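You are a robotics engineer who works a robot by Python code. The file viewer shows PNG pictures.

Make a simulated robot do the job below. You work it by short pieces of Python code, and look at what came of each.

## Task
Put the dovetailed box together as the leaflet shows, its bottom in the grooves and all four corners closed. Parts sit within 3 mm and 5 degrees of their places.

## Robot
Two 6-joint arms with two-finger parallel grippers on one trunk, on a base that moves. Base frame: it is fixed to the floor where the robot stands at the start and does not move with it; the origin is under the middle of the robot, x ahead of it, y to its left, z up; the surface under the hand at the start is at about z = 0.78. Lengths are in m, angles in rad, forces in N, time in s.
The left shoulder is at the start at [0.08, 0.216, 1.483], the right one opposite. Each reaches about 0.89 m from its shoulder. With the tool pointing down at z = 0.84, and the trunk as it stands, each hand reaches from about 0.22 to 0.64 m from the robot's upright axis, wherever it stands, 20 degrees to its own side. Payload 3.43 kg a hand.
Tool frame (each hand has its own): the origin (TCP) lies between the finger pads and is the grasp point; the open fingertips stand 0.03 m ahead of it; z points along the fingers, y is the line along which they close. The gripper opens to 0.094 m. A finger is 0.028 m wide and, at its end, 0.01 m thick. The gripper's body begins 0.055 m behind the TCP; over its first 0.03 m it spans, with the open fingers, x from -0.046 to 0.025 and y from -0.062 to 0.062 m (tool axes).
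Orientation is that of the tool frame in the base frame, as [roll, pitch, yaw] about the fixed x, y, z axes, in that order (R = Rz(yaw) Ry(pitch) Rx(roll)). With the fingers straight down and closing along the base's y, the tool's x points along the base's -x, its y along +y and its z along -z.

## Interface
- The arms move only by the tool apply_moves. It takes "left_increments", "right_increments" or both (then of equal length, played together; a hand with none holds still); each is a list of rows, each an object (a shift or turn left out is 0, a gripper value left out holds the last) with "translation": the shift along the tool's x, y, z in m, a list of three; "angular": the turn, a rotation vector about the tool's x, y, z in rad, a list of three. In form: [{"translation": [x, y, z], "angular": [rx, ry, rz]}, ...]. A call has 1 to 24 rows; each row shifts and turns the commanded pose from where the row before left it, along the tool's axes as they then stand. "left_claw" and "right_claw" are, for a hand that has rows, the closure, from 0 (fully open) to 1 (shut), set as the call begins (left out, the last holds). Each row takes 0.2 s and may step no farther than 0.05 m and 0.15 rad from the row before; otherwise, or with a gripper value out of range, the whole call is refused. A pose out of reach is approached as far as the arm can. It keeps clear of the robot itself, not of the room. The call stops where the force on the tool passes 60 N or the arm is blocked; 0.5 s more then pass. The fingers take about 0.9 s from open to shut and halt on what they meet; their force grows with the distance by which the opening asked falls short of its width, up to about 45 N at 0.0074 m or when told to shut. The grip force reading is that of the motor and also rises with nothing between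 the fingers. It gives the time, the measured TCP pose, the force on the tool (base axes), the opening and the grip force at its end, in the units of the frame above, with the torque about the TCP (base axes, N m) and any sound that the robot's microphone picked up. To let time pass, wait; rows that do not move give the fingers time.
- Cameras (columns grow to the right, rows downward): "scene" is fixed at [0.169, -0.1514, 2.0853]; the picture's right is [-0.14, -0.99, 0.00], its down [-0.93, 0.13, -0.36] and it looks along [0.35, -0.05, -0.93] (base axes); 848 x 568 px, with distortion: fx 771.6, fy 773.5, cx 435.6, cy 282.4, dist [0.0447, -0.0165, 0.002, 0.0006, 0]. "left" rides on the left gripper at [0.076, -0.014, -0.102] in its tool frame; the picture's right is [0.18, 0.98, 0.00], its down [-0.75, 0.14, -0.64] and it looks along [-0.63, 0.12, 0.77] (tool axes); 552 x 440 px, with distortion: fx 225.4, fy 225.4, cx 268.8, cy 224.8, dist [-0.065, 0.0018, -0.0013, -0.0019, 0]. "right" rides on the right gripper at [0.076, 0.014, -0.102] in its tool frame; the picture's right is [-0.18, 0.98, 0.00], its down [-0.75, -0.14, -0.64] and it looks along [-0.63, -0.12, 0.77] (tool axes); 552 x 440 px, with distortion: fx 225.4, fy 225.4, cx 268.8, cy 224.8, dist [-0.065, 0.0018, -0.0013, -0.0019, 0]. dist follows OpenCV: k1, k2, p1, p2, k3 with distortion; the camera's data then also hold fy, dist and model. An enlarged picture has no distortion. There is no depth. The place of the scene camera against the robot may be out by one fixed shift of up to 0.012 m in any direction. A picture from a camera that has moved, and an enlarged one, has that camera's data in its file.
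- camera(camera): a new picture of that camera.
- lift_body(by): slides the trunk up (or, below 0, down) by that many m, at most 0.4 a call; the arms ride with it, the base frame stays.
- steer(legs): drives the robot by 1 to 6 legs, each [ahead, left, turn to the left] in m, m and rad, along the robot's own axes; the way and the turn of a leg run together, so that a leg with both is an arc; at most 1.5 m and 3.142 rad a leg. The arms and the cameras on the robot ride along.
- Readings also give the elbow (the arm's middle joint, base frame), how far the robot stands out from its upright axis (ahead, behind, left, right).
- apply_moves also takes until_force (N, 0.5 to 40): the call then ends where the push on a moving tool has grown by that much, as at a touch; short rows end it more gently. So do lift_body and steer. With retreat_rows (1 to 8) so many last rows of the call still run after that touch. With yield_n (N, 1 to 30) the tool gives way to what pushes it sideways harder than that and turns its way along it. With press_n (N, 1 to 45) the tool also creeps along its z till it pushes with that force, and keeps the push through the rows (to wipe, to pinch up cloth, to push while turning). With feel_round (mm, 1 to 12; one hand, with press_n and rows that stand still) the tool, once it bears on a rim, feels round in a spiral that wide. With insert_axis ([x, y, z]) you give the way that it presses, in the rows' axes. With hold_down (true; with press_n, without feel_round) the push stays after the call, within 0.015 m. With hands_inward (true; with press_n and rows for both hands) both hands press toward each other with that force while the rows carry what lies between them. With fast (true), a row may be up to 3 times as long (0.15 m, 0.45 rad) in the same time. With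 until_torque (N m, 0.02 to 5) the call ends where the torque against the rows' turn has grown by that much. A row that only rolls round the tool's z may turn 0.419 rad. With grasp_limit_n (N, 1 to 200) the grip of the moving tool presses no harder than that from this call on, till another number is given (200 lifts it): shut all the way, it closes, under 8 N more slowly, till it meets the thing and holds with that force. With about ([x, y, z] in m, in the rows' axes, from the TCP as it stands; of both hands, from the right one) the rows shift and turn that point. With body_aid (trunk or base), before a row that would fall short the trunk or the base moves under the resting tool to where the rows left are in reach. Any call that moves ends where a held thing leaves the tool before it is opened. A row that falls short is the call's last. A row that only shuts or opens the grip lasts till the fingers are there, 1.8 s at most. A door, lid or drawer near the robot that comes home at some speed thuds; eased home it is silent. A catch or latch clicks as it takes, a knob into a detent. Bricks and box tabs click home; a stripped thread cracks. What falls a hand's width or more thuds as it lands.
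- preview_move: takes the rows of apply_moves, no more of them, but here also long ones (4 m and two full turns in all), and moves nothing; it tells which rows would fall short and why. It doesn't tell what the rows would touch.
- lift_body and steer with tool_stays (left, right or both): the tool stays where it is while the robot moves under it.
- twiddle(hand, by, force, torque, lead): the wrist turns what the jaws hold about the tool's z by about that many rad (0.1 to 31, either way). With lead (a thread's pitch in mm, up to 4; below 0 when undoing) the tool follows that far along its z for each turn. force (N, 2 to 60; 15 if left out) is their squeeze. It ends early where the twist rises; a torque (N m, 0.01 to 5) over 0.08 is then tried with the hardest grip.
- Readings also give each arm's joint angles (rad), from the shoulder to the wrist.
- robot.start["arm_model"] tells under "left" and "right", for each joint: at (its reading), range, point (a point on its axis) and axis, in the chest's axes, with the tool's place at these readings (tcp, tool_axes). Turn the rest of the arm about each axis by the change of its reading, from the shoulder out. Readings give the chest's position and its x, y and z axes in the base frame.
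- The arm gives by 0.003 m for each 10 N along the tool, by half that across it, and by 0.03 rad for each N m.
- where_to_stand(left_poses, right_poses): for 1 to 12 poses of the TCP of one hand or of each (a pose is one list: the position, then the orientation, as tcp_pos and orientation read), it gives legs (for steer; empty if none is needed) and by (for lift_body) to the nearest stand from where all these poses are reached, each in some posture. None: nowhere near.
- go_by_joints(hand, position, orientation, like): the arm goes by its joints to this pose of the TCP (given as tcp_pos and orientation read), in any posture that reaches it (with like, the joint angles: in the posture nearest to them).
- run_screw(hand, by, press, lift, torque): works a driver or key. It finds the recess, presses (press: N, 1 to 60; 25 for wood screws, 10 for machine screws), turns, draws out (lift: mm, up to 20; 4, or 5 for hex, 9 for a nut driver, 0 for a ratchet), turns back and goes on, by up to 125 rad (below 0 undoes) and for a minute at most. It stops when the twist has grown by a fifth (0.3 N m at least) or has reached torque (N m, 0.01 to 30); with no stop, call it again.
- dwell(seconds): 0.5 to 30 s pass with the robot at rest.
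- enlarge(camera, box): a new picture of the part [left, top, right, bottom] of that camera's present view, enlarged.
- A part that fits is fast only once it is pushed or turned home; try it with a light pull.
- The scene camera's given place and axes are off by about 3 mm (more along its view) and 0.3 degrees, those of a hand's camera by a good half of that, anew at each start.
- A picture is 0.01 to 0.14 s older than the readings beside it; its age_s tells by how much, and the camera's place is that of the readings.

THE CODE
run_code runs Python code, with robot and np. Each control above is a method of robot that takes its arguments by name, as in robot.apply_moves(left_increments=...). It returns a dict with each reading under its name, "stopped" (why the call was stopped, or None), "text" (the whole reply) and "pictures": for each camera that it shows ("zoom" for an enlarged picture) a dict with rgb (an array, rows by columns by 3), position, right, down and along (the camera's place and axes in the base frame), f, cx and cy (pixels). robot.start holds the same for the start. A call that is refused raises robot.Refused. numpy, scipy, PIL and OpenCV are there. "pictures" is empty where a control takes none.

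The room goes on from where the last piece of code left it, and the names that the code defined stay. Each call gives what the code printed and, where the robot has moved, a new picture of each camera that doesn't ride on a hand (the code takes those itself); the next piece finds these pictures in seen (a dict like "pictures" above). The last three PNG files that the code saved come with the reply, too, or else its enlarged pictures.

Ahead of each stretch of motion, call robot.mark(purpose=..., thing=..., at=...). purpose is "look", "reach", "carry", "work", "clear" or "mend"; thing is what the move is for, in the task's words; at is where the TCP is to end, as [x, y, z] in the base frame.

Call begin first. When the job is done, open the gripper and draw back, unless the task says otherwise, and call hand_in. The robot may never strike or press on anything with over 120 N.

Request:
begin()

```text
The code runs in /workdir/runs/start0.
t: 0.0
left_tcp_pos: [0.495, 0.0106, 1.0444]
left_orientation: [3.141, 0.0, -3.141]
left_force: [0.0, -0.4, -0.2]
left_moment: [0.01, -0.01, 0.03]
left_width: 0.0939
left_grasp_force: 0.1
left_joint angles: [-0.457, 0.344, 0.0, 1.649, 0.0, -1.991, 0.457]
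left_elbow: [0.2223, 0.1482, 1.1545]
right_tcp_pos: [0.4656, -0.437, 1.0352]
right_orientation: [3.142, 0.0, -3.141]
right_force: [0.7, -0.8, 0.5]
right_moment: [0.01, 0.0, -0.01]
right_width: 0.0942
right_grasp_force: 0.1
right_joint angles: [0.518, 0.29, 0.0, 1.698, 0.0, -1.986, -0.518]
right_elbow: [0.199, -0.2856, 1.1464]
trunk travel left (down, up): [-0.814, 0.026]
robot x, y, heading: [0.0004, -0.0023, 0.001]
stands out: [0.546, 0.332, 0.309, 0.498]
chest position: [0.0005, 0.0016, 1.4828]
chest axes: [[1.0, 0.0, -0.0002], [0.0, 1.0, 0.0001], [0.0002, -0.0001, 1.0]]
at 0 s; pictures: scene
```

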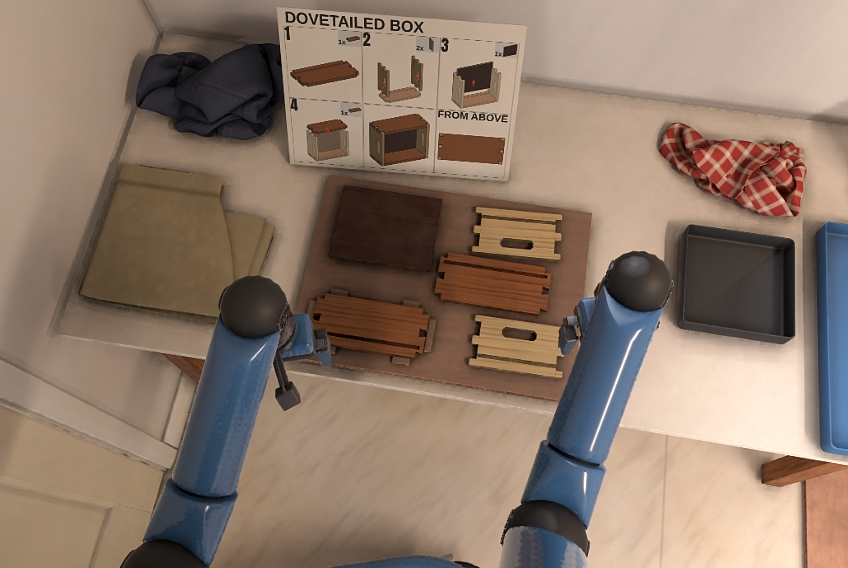

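```python
from PIL import Image
import cv2
print(robot.start.keys())
def zoom(cam, box, name):
    r = robot.enlarge(camera=cam, box=box)
    p = r['pictures']['zoom']
    Image.fromarray(p['rgb']).save(name)
    return p
z1=zoom('scene',[270,0,535,185],'z1.png')
z2=zoom('scene',[290,275,450,380],'z2.png')
z3=zoom('scene',[420,195,600,390],'z3.png')
print({k:(v if k!='rgb' else v.shape) for k,v in z1.items()})
print(robot.start['arm_model'])
```

```text
dict_keys(['stopped', 'text', 't', 'left_tcp_pos', 'left_orientation', 'left_force', 'left_moment', 'left_width', 'left_grasp_force', 'left_joint angles', 'left_elbow', 'right_tcp_pos', 'right_orientation', 'right_force', 'right_moment', 'right_width', 'right_grasp_force', 'right_joint angles', 'right_elbow', 'trunk travel left (down, up)', 'robot x, y, heading', 'stands out', 'chest position', 'chest axes', 'pictures', 'arm_model'])
{'position': array([ 0.169 , -0.1514,  2.0853]), 'right': array([-0.1352, -0.9908,  0.    ]), 'down': array([-0.9252,  0.1263, -0.3577]), 'along': array([ 0.3545, -0.0484, -0.9338]), 'f': 2401.6, 'cx': 526.7, 'cy': 873.8, 'age_s': 0.038, 'rgb': (572, 848, 3)}
{'left': {'at': [-0.45815, 0.34331, 0.0, 1.64881, 0.0, -1.99212, 0.45815], 'range': [[-1.8675, 1.8675], [-1.15192, 2.16421], [0.0, 0.0], [0.03491, 2.56563], [-2.86234, 2.86234], [-2.00713, 2.00713], [-3.00197, 3.00197]], 'point': [[0.0796, 0.2158, 0.1021], [0.0797, 0.2158, 0.0002], [0.1125, 0.1996, -0.1022], [0.2204, 0.1464, -0.3286], [0.3172, 0.0987, -0.3208], [0.4939, 0.0115, -0.2324], [0.4939, 0.0115, -0.3024]], 'axis': [[-0.0002, 0.0001, 1.0], [-0.4422, -0.8969, 0.0], [0.0, 0.0, 0.0], [-0.4422, -0.8969, 0.0], [-0.8184, 0.4035, -0.4092], [-0.4422, -0.8969, -0.0001], [-0.0003, 0.0001, 1.0]], 'slides': [False, False, False, False, False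, False, False], 'tcp': [0.4939, 0.0115, -0.4374], 'tool_axes': [[-1.0, 0.0, -0.0003], [0.0, 1.0, -0.0001], [0.0003, -0.0001, -1.0]]}, 'right': {'at': [0.51906, 0.28885, 0.0, 1.69751, -0.00017, -1.98653, -0.51906], 'range': [[-1.8675, 1.8675], [-1.15192, 2.16421], [0.0, 0.0], [0.03491, 2.56563], [-2.86234, 2.86234], [-2.00713, 2.00713], [-3.00197, 3.00197]], 'point': [[0.0796, -0.2155, 0.1021], [0.0797, -0.2155, 0.0002], [0.1066, -0.2309, -0.104], [0.2002, -0.2843, -0.3366], [0.2939, -0.3379, -0.3294], [0.4654, -0.4359, -0.2422], [0.4654, -0.4359, -0.3122]], 'axis': [[0.0002, -0.0001, -1.0], [-0.496, -0.8683, 0.0], [0.0, 0.0, 0.0], [-0.496, -0.8683, 0.0], [0.7943, -0.4538, 0.4039], [-0.4961, -0.8683, 0.0001], [0.0001, -0.0001, -1.0]], 'slides': [False, False, False, False, False, False, False], 'tcp': [0.4654, -0.4359, -0.4472], 'tool_axes': [[-1.0, 0.0, -0.0001], [0.0, 1.0, -0.0001], [0.0001, -0.0001, -1.0]]}}
at 0 s; pictures: z1.png, z2.png, z3.png
```

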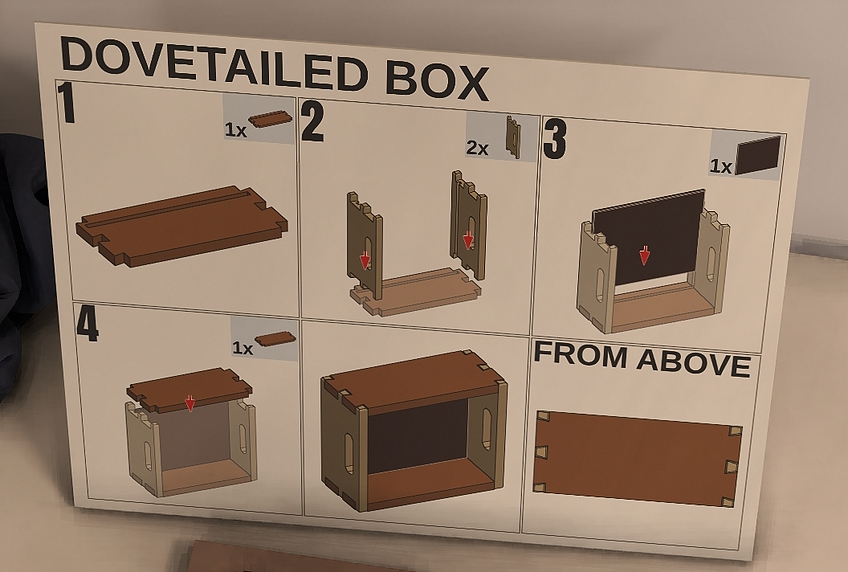

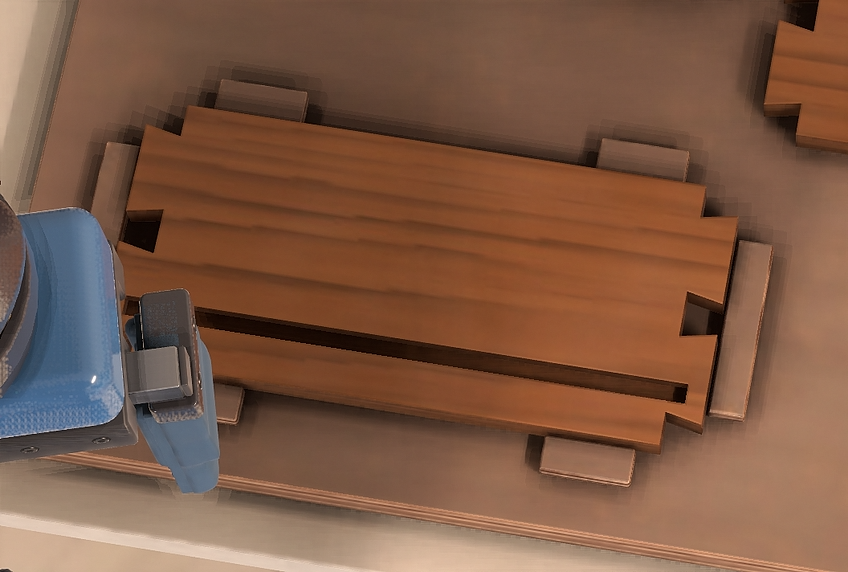

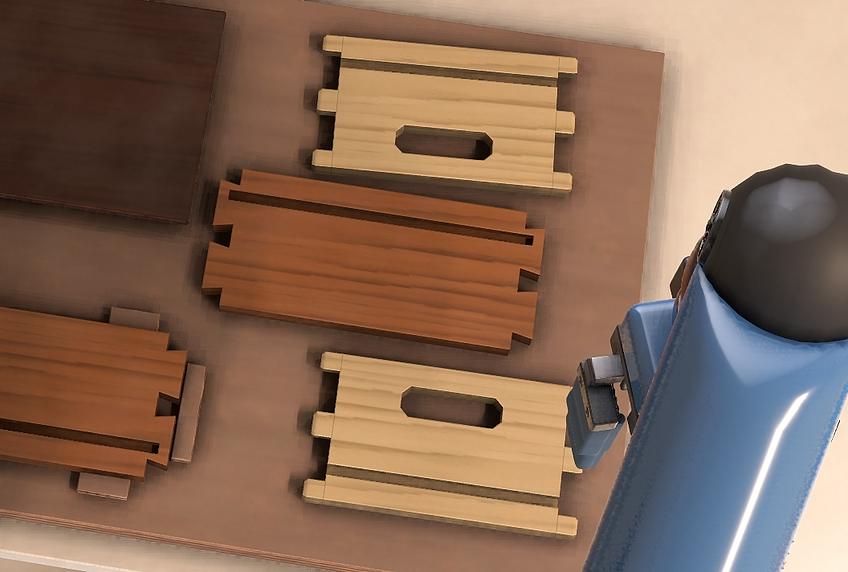

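```python
z=zoom('scene',[280,20,440,110],'z1.png')
z=zoom('scene',[420,25,530,115],'z2.png')
z=zoom('scene',[285,95,440,175],'z3.png')
```

```text
at 0 s; pictures: z1.png, z2.png, z3.png
```

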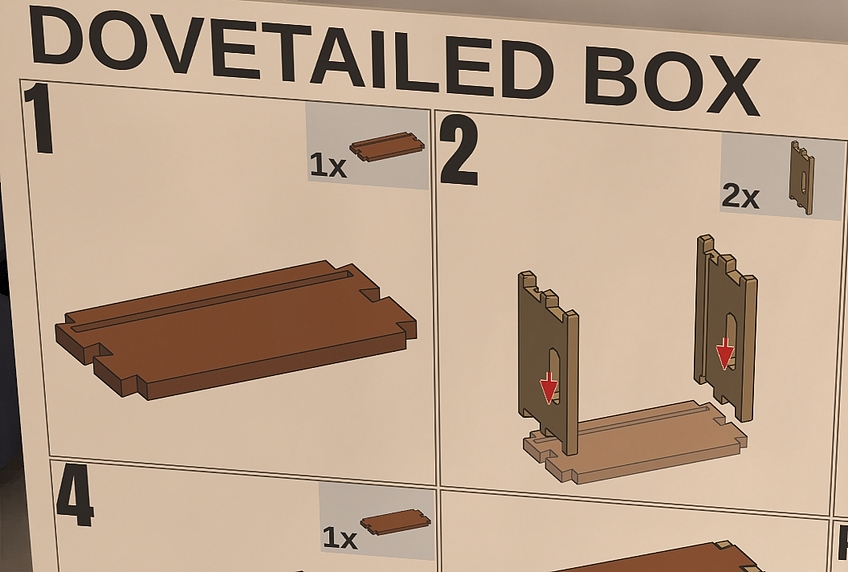

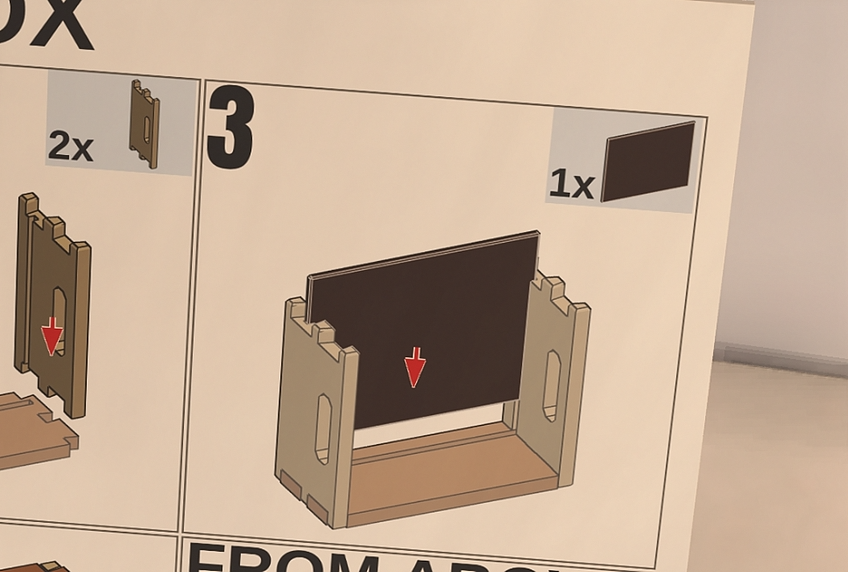

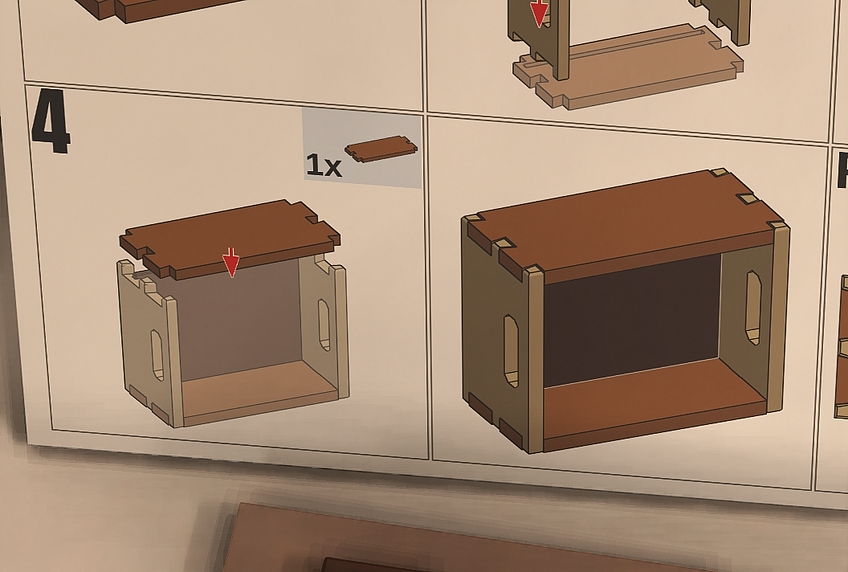

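```python
z=zoom('scene',[455,195,580,275],'z1.png')
z=zoom('scene',[425,245,565,325],'z2.png')
z=zoom('scene',[455,305,580,390],'z3.png')
```

```text
at 0 s; pictures: z1.png, z2.png, z3.png
```

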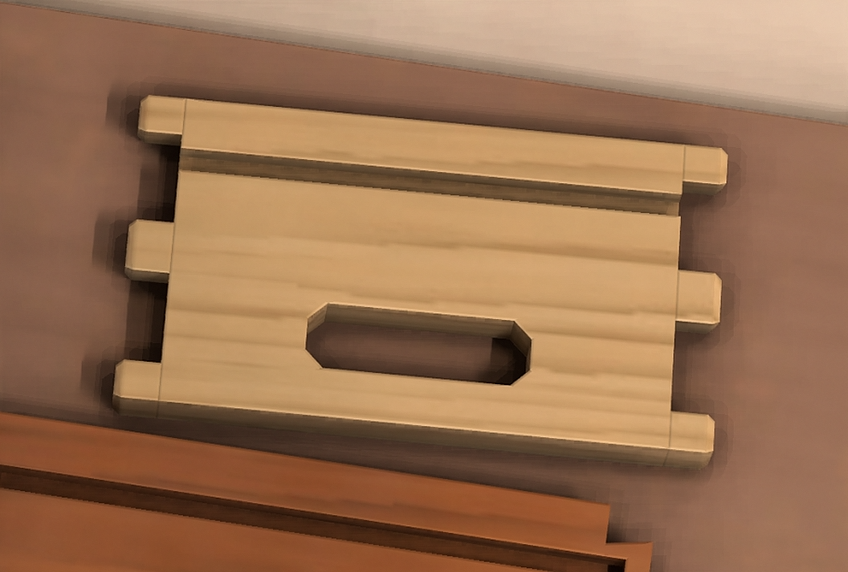

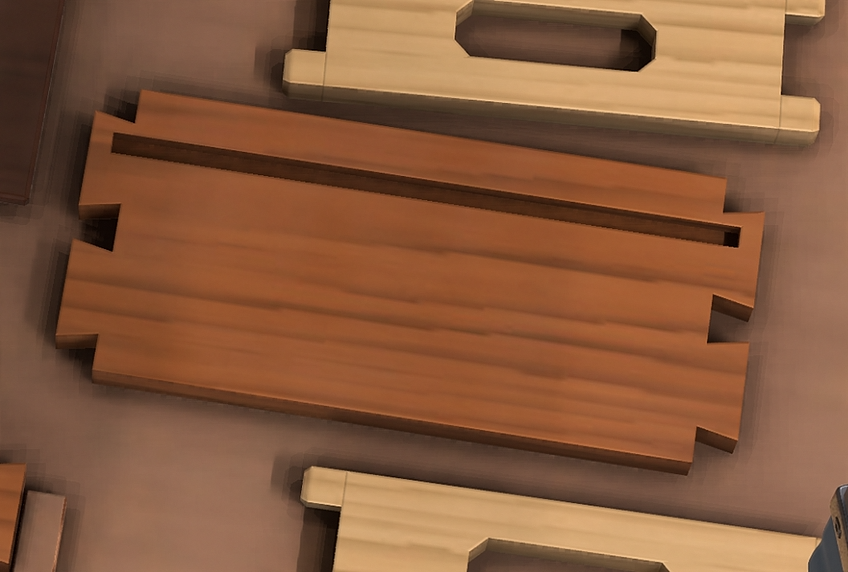

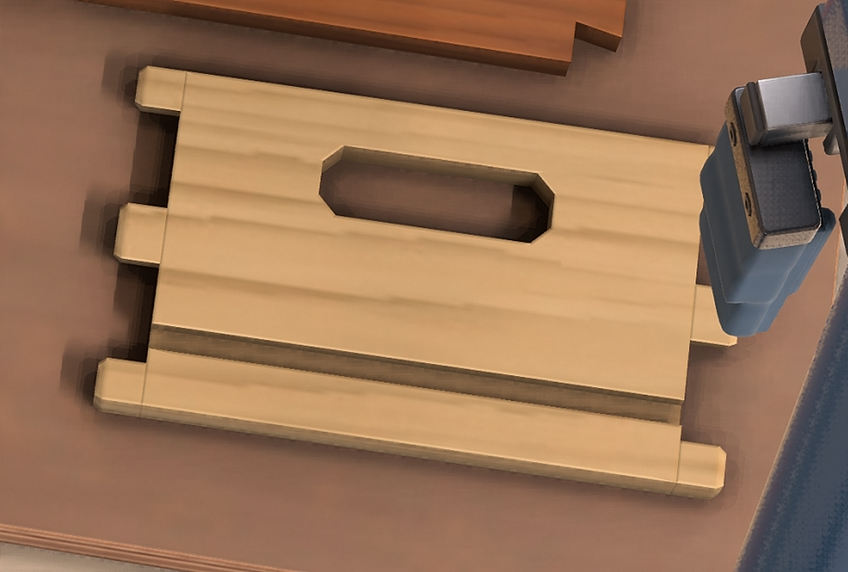

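```python
z=zoom('scene',[315,175,455,280],'z1.png')
def cam(c,name=None):
    p=robot.camera(camera=c)['pictures'][c]
    if name: Image.fromarray(p['rgb']).save(name)
    return p
L0=cam('left','z2.png'); R0=cam('right','z3.png')
for p in (L0,R0): print({k:(v if k!='rgb' else v.shape) for k,v in p.items()})
```

```text
{'position': array([ 0.4182, -0.004 ,  1.1456]), 'right': array([-0.1837,  0.983 , -0.0011]), 'down': array([0.7526, 0.1414, 0.6431]), 'along': array([ 0.6323,  0.1174, -0.7658]), 'f': 225.4, 'cx': 268.8, 'cy': 224.8, 'fy': 225.4, 'dist': array([-0.065 ,  0.0018, -0.0013, -0.0019,  0.    ]), 'model': 'radial', 'age_s': 0.045, 'rgb': (440, 552, 3)}
{'position': array([ 0.3907, -0.4219,  1.1381]), 'right': array([ 0.1835,  0.983 , -0.    ]), 'down': array([ 0.7533, -0.1406,  0.6426]), 'along': array([ 0.6316, -0.1179, -0.7663]), 'f': 225.4, 'cx': 268.8, 'cy': 224.8, 'fy': 225.4, 'dist': array([-0.065 ,  0.0018, -0.0013, -0.0019,  0.    ]), 'model': 'radial', 'age_s': 0.03, 'rgb': (440, 552, 3)}
at 0 s; pictures: z1.png, z2.png, z3.png
```

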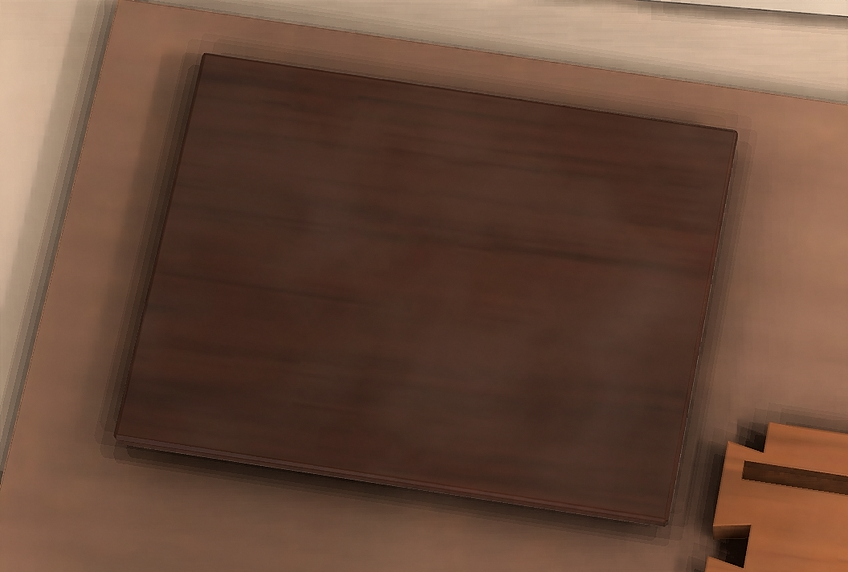

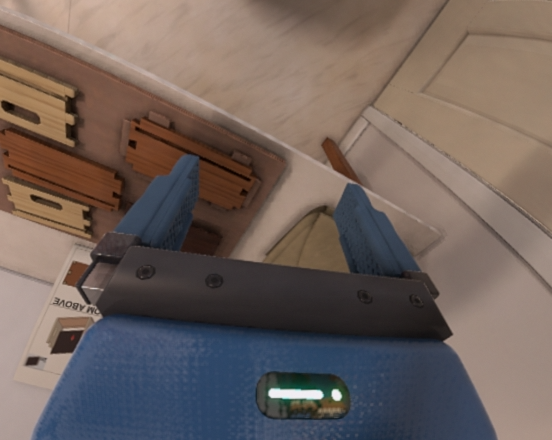

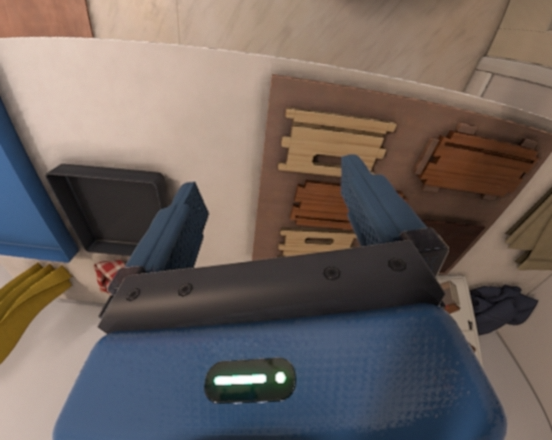

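```python
ZL1=zoom('left',[0,50,135,250],'z1.png')
ZL2=zoom('left',[110,100,280,260],'z2.png')
ZR1=zoom('right',[265,95,415,265],'z3.png')
for p in (ZL1,ZL2,ZR1): print({k:(v if k!='rgb' else v.shape) for k,v in p.items()})
```

```text
{'position': array([ 0.4182, -0.004 ,  1.1456]), 'right': array([-0.1837,  0.983 , -0.0011]), 'down': array([0.7526, 0.1414, 0.6431]), 'along': array([ 0.6323,  0.1174, -0.7658]), 'f': 421.7, 'cx': 703.1, 'cy': 388.9, 'age_s': 0.045, 'rgb': (443, 552, 3)}
{'position': array([ 0.4182, -0.004 ,  1.1456]), 'right': array([-0.1837,  0.983 , -0.0011]), 'down': array([0.7526, 0.1414, 0.6431]), 'along': array([ 0.6323,  0.1174, -0.7658]), 'f': 594.3, 'cx': 480.9, 'cy': 346.3, 'age_s': 0.045, 'rgb': (443, 552, 3)}
{'position': array([ 0.3907, -0.4219,  1.1381]), 'right': array([ 0.1835,  0.983 , -0.    ]), 'down': array([ 0.7533, -0.1406,  0.6426]), 'along': array([ 0.6316, -0.1179, -0.7663]), 'f': 558.2, 'cx': 88.6, 'cy': 339.3, 'age_s': 0.03, 'rgb': (443, 552, 3)}
at 0 s; pictures: z1.png, z2.png, z3.png
```

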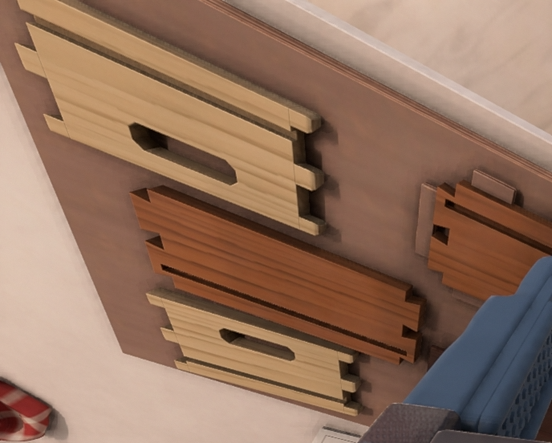

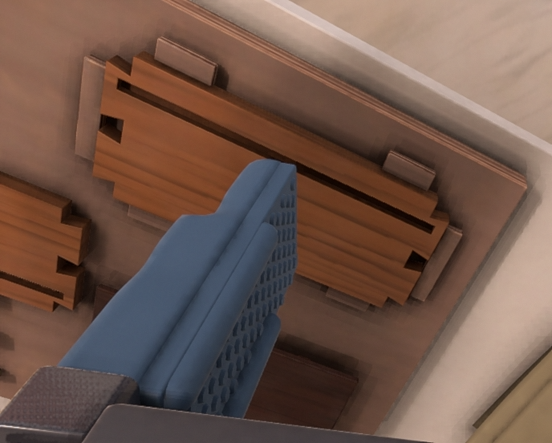

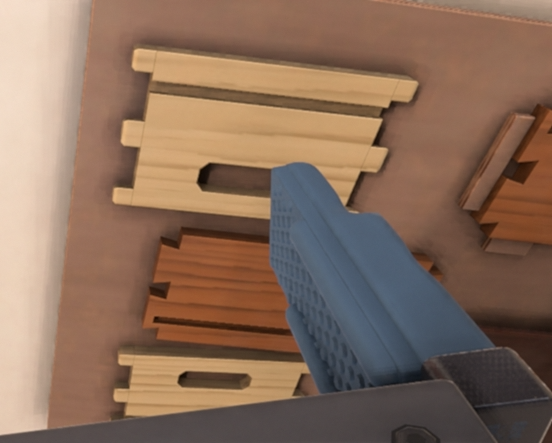

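```python
from scipy.spatial.transform import Rotation as Rot
np.set_printoptions(precision=4, suppress=True, linewidth=160)
def ray(p,u,v):
    if 'dist' in p and p['dist'] is not None:
        K=np.array([[p['f'],0,p['cx']],[0,p.get('fy',p['f']),p['cy']],[0,0,1.]])
        x,y=cv2.undistortPoints(np.array([[[u,v]]],float),K,np.array(p['dist'],float))[0,0]
    else:
        x,y=(u-p['cx'])/p['f'],(v-p['cy'])/p['f']
    d=p['right']*x+p['down']*y+p['along']
    return np.array(p['position']),d/np.linalg.norm(d)
def onz(p,u,v,z):
    o,d=ray(p,u,v); return o+d*(z-o[2])/d[2]
def proj(p,X):
    X=np.atleast_2d(X)-p['position']
    c=np.stack([X@p['right'],X@p['down'],X@p['along']],1)
    x,y=c[:,0]/c[:,2],c[:,1]/c[:,2]
    if 'dist' in p and p['dist'] is not None:
        k1,k2,p1,p2,k3=p['dist']; r2=x*x+y*y; s=1+k1*r2+k2*r2*r2+k3*r2**3
        x,y=x*s+2*p1*x*y+p2*(r2+2*x*x), y*s+p1*(r2+2*y*y)+2*p2*x*y
    return np.stack([p['f']*x+p['cx'],p.get('fy',p['f'])*y+p['cy']],1)
def tri(*obs):
    A=np.zeros((3,3));b=np.zeros(3);rs=[]
    for p,u,v in obs:
        o,d=ray(p,u,v);M=np.eye(3)-np.outer(d,d);A+=M;b+=M@o;rs.append((o,M))
    X=np.linalg.solve(A,b)
    return X,[round(1000*np.linalg.norm(M@(X-o)),1) for o,M in rs]
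SJ=zoom('scene',[300,280,441,375],'sj.png')
SA=zoom('scene',[455,305,580,390],'sa.png')
SB=zoom('scene',[455,195,580,275],'sb.png')
SS=zoom('scene',[425,245,565,325],'ss.png')
SP=zoom('scene',[315,175,455,280],'sp.png')
S0=cam('scene')
# end A pin corners (near end board)
print('A mid pin hole', tri((SA,345,147),(ZL1,237,184)))
print('A hole', tri((SA,538,173),(ZL1,131,139),(ZR1,202,187)))
print('A groove corner', tri((SA,153,323),(ZL1,296,137),(ZR1,381,117)))
print('A groove corner', tri((SA,684,399),(ZL1,27,21),(ZR1,148,93)))
print('S corner', tri((SS,697,426),(ZL1,149,202),(ZR1,180,247)))
print('S groove', tri((SS,742,227),(ZL1,162,272),(ZR1,153,325)))
print('S groove', tri((SS,113,132),(ZL1,407,360)))
print('B hole', tri((SB,512,385),(ZL1,228,330),(ZR1,184,372)))
Image.open('sj.png').save('z1.png')
```

```text
A mid pin hole (array([ 0.5595, -0.326 ,  0.8109]), [np.float64(4.3), np.float64(4.3)])
A hole (array([ 0.5441, -0.3775,  0.8162]), [np.float64(5.5), np.float64(0.7), np.float64(5.7)])
A groove corner (array([ 0.5235, -0.2735,  0.8065]), [np.float64(6.9), np.float64(1.0), np.float64(5.9)])
A groove corner (array([ 0.4852, -0.4039,  0.8095]), [np.float64(7.4), np.float64(1.7), np.float64(5.8)])
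S corner (array([ 0.5858, -0.3941,  0.8144]), [np.float64(6.7), np.float64(2.7), np.float64(4.9)])
S groove (array([ 0.6449, -0.4179,  0.8169]), [np.float64(7.8), np.float64(3.5), np.float64(6.2)])
S groove (array([ 0.6911, -0.2338,  0.8288]), [np.float64(4.9), np.float64(4.9)])
B hole (array([ 0.6995, -0.3981,  0.8135]), [np.float64(8.4), np.float64(4.3), np.float64(7.0)])
at 0 s; pictures: ss.png, sp.png, z1.png
```

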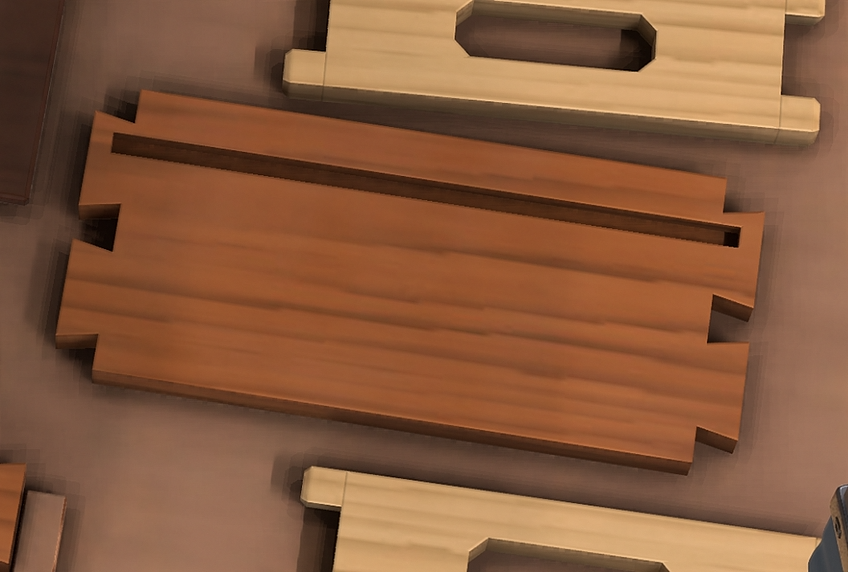

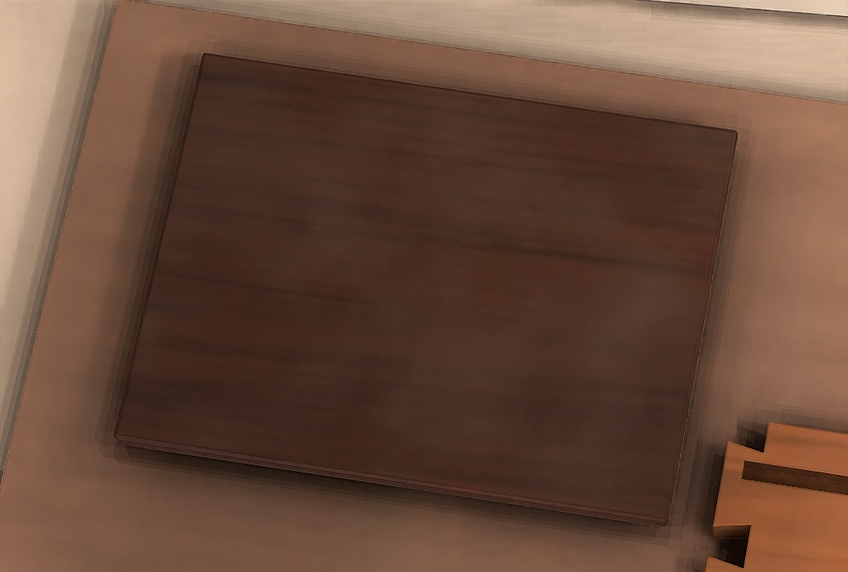

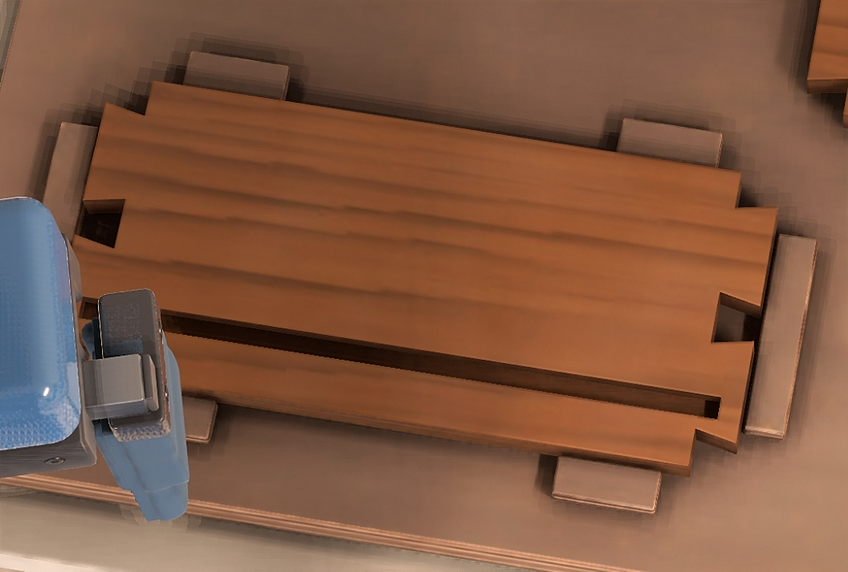

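```python
def save(p,name,scale=1):
    im=Image.fromarray(p['rgb'])
    if scale!=1: im=im.resize((int(im.width*scale),int(im.height*scale)),Image.LANCZOS)
    im.save(name)
def zm(cam,box):
    return robot.enlarge(camera=cam,box=box)['pictures']['zoom']
H1=zm('left',[0,62,92,150]); H2=zm('left',[175,205,245,262]); H3=zm('right',[400,120,552,280])
save(H1,'z1.png',2);save(H2,'z2.png',2);save(H3,'z3.png',2)
for p in (H1,H2,H3): print(p['f'],p['cx'],p['cy'],p['rgb'].shape)
```

```text
879.7 1254.6 747.9 (443, 552, 3)
1731.7 731.8 153.1 (443, 552, 3)
528.5 -278.0 289.8 (443, 552, 3)
at 0 s; pictures: z1.png, z2.png, z3.png
```

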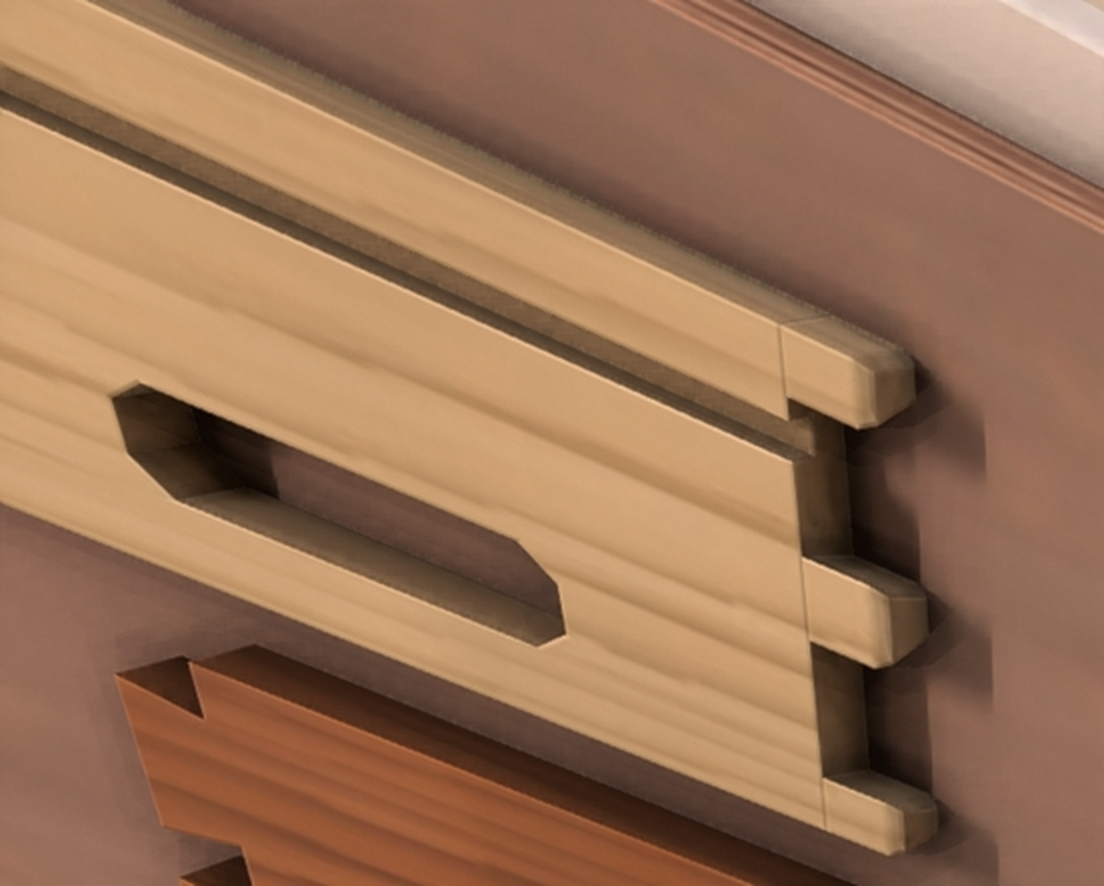

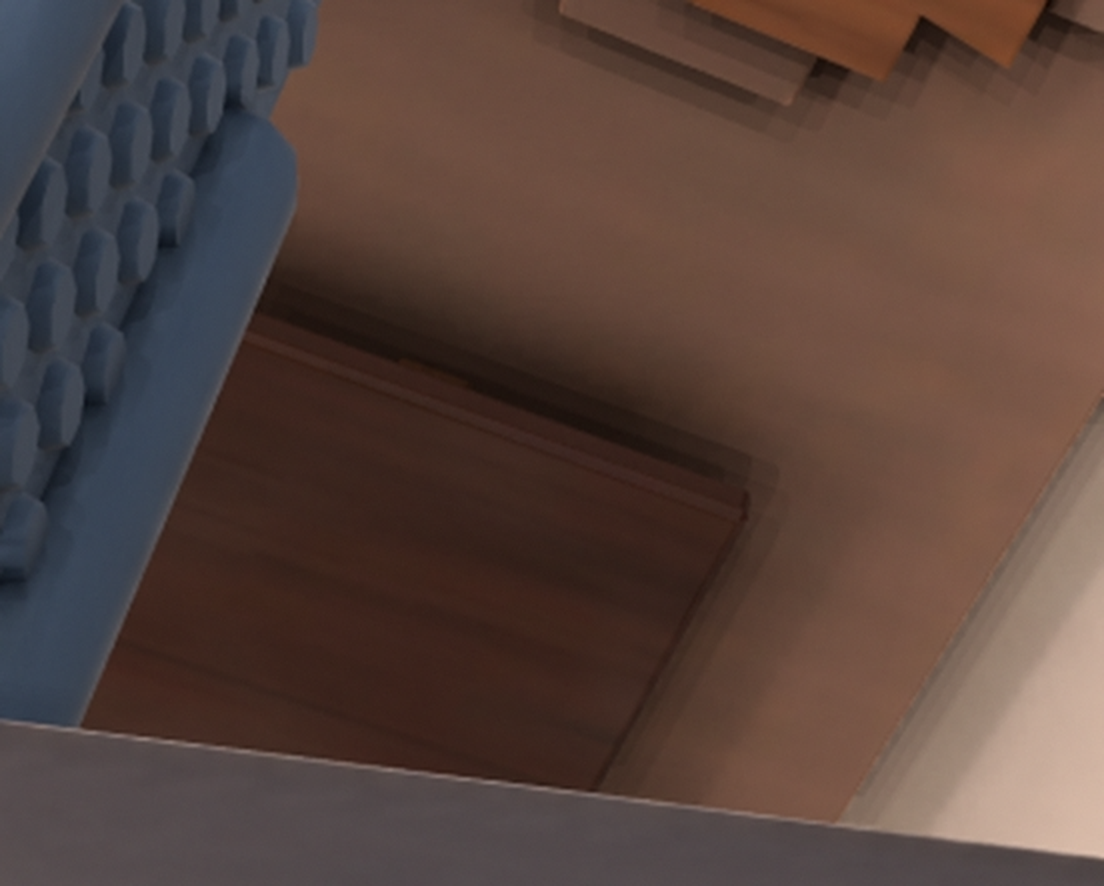

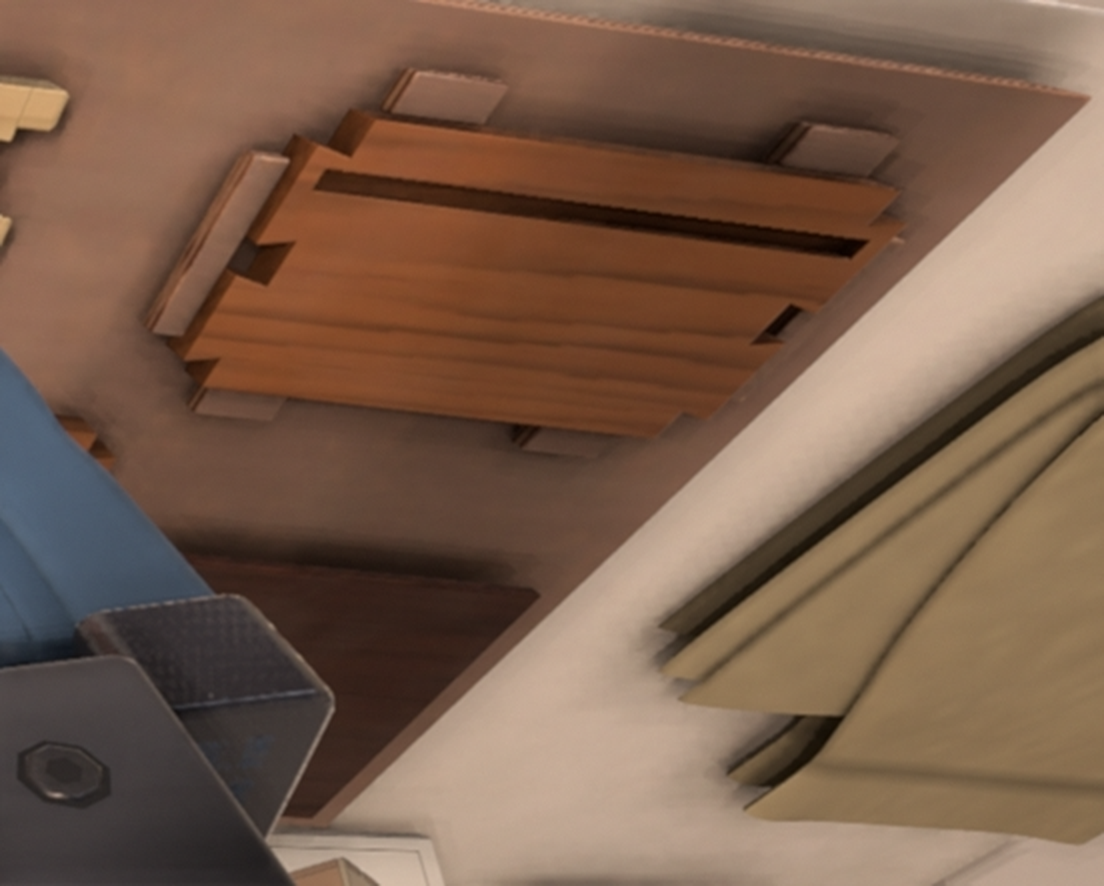

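```python
from scipy.optimize import least_squares
def h(p,u,v): return (p,(u+.5)/2-.5,(v+.5)/2-.5)
tracks={
'J_Rn':[(SJ,691,466),h(H3,374,120),(ZL2,134,55)],
'J_Rgf':[(SJ,720,398),h(H3,314,190),(ZL2,116,88)],
'J_Rgn':[(SJ,718,419),h(H3,325,169),(ZL2,119,78)],
'J_Rnf':[(SJ,721,292),h(H3,267,285),(ZL2,119,143)],
'J_Rnn':[(SJ,712,341),h(H3,296,242),(ZL2,123,120)],
'J_Rtf':[(SJ,777,209),h(H3,185,361),(ZL2,93,175)],
'J_Rsf':[(SJ,737,207),h(H3,219,359),(ZL2,115,183)],
'J_Rf':[(SJ,741,172),h(H3,203,386),(ZL2,112,199)],
'J_Lnf':[(SJ,125,199),h(H3,752,344),(ZL2,404,268)],
'J_Lnn':[(SJ,115,248),h(H3,791,304),(ZL2,413,250)],
'J_Lf':[(SJ,153,82),h(H3,655,437),h(H2,884,80)],
'J_Lsf':[(SJ,145,114),h(H3,683,413),h(H2,919,17)],
'J_Ltf':[(SJ,106,103),h(H3,708,418),h(H2,1008,68)],
'A_gLf':[(SA,153,323),h(H1,794,461),(ZR1,381,117)],
'A_gLn':[(SA,149,348),h(H1,788,420),(ZR1,386,108)],
'A_gRf':[(SA,684,399),(ZL1,27,21),(ZR1,148,93)],
'A_h1':[(SA,345,146),h(H1,537,647)],
'A_h2':[(SA,538,173),h(H1,175,499),(ZR1,204,191)],
'A_h3':[(SA,532,242),h(H1,139,382),(ZR1,210,163)],
'A_h4':[(SA,336,216),h(H1,516,540)],
'A_Lf':[(SA,186,72),h(H1,826,829)],
'S_sRn':[(SS,697,426),h(H1,203,718),(ZR1,180,247)],
'S_tRn':[(SS,737,440),h(H1,116,674),(ZR1,161,237)],
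'S_gRf':[(SS,742,227),(ZL1,162,272),(ZR1,153,325)],
'S_gLf':[(SS,113,132),(ZL1,407,360)],
'B_h':[(SB,512,385),(ZL1,228,330),(ZR1,184,372)],
'P_Ln':[(SP,116,435),h(H2,745,520),h(H3,539,596)],
'M_Ln':[(ZL2,527,186),h(H3,1089,99)],
'M_Rf':[(z3,664,53),(ZL1,123,352)],
}
def which(p):
    z=p['position']
    return 0 if z[2]>2 else (1 if z[1]>-0.2 else 2)
def adj(p,c):
    R=Rot.from_rotvec(c[3:]).as_matrix(); q=dict(p)
    q['position']=p['position']+c[:3]
    for k in('right','down','along'): q[k]=R@p[k]
    return q
names=list(tracks)
X0=np.array([tri(*tracks[n])[0] for n in names])
def res(x):
    C=x[:18].reshape(3,6);X=x[18:].reshape(-1,3);r=[]
    for n,P in zip(names,X):
        for p,u,v in tracks[n]:
            r+=list((proj(adj(p,C[which(p)]),P)[0]-[u,v])/(1.2 if p['f']>2000 else 0.9))
    r+=list(C[0,:3]/0.007)+list(C[0,3:]/0.004)
    for i in(1,2): r+=list(C[i,:3]/0.0015)+list(C[i,3:]/0.0025)
    Jz=[X[i,2] for i,n in enumerate(names) if n[0]=='J']; r+=list((np.array(Jz)-np.mean(Jz))/0.0002)
    Jz=[X[i,2] for i,n in enumerate(names) if n[0] in 'ASB']; r+=list((np.array(Jz)-np.mean(Jz))/0.0002)
    return np.array(r)
s=least_squares(res,np.r_[np.zeros(18),X0.ravel()],loss='soft_l1')
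C=s.x[:18].reshape(3,6);print(C);print(np.sqrt(np.mean(s.fun**2)))
PT=dict(zip(names,s.x[18:].reshape(-1,3)))
for n in names: print(n,PT[n])
```

```text
[[ 0.0003 -0.0009  0.005  -0.0011 -0.0073 -0.0049]
 [ 0.0012 -0.0005 -0.0003  0.0002  0.0038  0.0029]
 [-0.0012  0.0005  0.0001 -0.0004  0.003   0.0004]]
0.9888718843815961
J_Rn [ 0.534  -0.1681  0.8099]
J_Rgf [ 0.5528 -0.1792  0.81  ]
J_Rgn [ 0.5469 -0.1775  0.8099]
J_Rnf [ 0.5842 -0.1837  0.81  ]
J_Rnn [ 0.57   -0.1791  0.81  ]
J_Rtf [ 0.6074 -0.2031  0.81  ]
J_Rsf [ 0.6098 -0.1915  0.81  ]
J_Rf [ 0.6202 -0.1943  0.81  ]
J_Lnf [ 0.6369 -0.0152  0.81  ]
J_Lnn [ 0.6225 -0.0111  0.81  ]
J_Lf [ 0.6722 -0.027   0.81  ]
J_Lsf [ 0.6623 -0.0237  0.81  ]
J_Ltf [ 0.6676 -0.0126  0.81  ]
A_gLf [ 0.527  -0.2753  0.8097]
A_gLn [ 0.5207 -0.2736  0.8097]
A_gRf [ 0.4884 -0.4055  0.8097]
A_h1 [ 0.567  -0.332   0.8098]
A_h2 [ 0.5526 -0.3799  0.8098]
A_h3 [ 0.5346 -0.3749  0.8098]
A_h4 [ 0.5486 -0.3266  0.8098]
A_Lf [ 0.5924 -0.2948  0.8098]
S_sRn [ 0.5916 -0.3976  0.8098]
S_tRn [ 0.5861 -0.4083  0.8097]
S_gRf [ 0.6516 -0.4224  0.8098]
S_gLf [ 0.7075 -0.2432  0.8098]
B_h [ 0.7052 -0.4016  0.8097]
P_Ln [ 0.7433 -0.0389  0.8148]
M_Ln [0.5726 0.0538 0.7962]
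M_Rf [ 0.7666 -0.5307  0.7973]
at 0 s; pictures: none, as the robot has not moved
```

```python
from PIL import ImageDraw
def ortho(p,o,ex,ey,w,hh,res,grid=0.01,gain=1.0):
    # image col -> ex, row -> ey ; o = top-left
    W,H=int(w/res),int(hh/res)
    a,b=np.meshgrid(np.arange(W)*res,np.arange(H)*res)
    X=np.array(o)+a[...,None]*np.array(ex)+b[...,None]*np.array(ey)
    uv=proj(p,X.reshape(-1,3)).reshape(H,W,2).astype(np.float32)
    im=cv2.remap(p['rgb'],uv[...,0],uv[...,1],cv2.INTER_CUBIC)
    im=np.clip(im*gain,0,255).astype(np.uint8)
    if grid:
        ov=im.copy()
        for k in range(int(w/grid)+1): cv2.line(ov,(int(round(k*grid/res)),0),(int(round(k*grid/res)),H),(0,255,0),1)
        for k in range(int(hh/grid)+1): cv2.line(ov,(0,int(round(k*grid/res))),(W,int(round(k*grid/res))),(0,255,0),1)
        im=cv2.addWeighted(im,0.75,ov,0.25,0)
    return im
def pose(r,hand):
    return np.array(r[hand+'_tcp_pos']),Rot.from_euler('xyz',r[hand+'_orientation']).as_matrix()
pL,RL=pose(robot.start,'left')
F1=zm('left',[80,140,240,300]);F2=zm('left',[315,170,465,345])
save(F1,'z1.png',2);save(F2,'z2.png',2)
ims=[ortho(L0,pL+RL@[0.012,-0.08,0.04],RL[:,1],-RL[:,2],0.16,0.12,0.00016)]
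Image.fromarray(np.hstack(ims)).save('z3.png')
```

```text
at 0 s; pictures: z1.png, z2.png, z3.png
```

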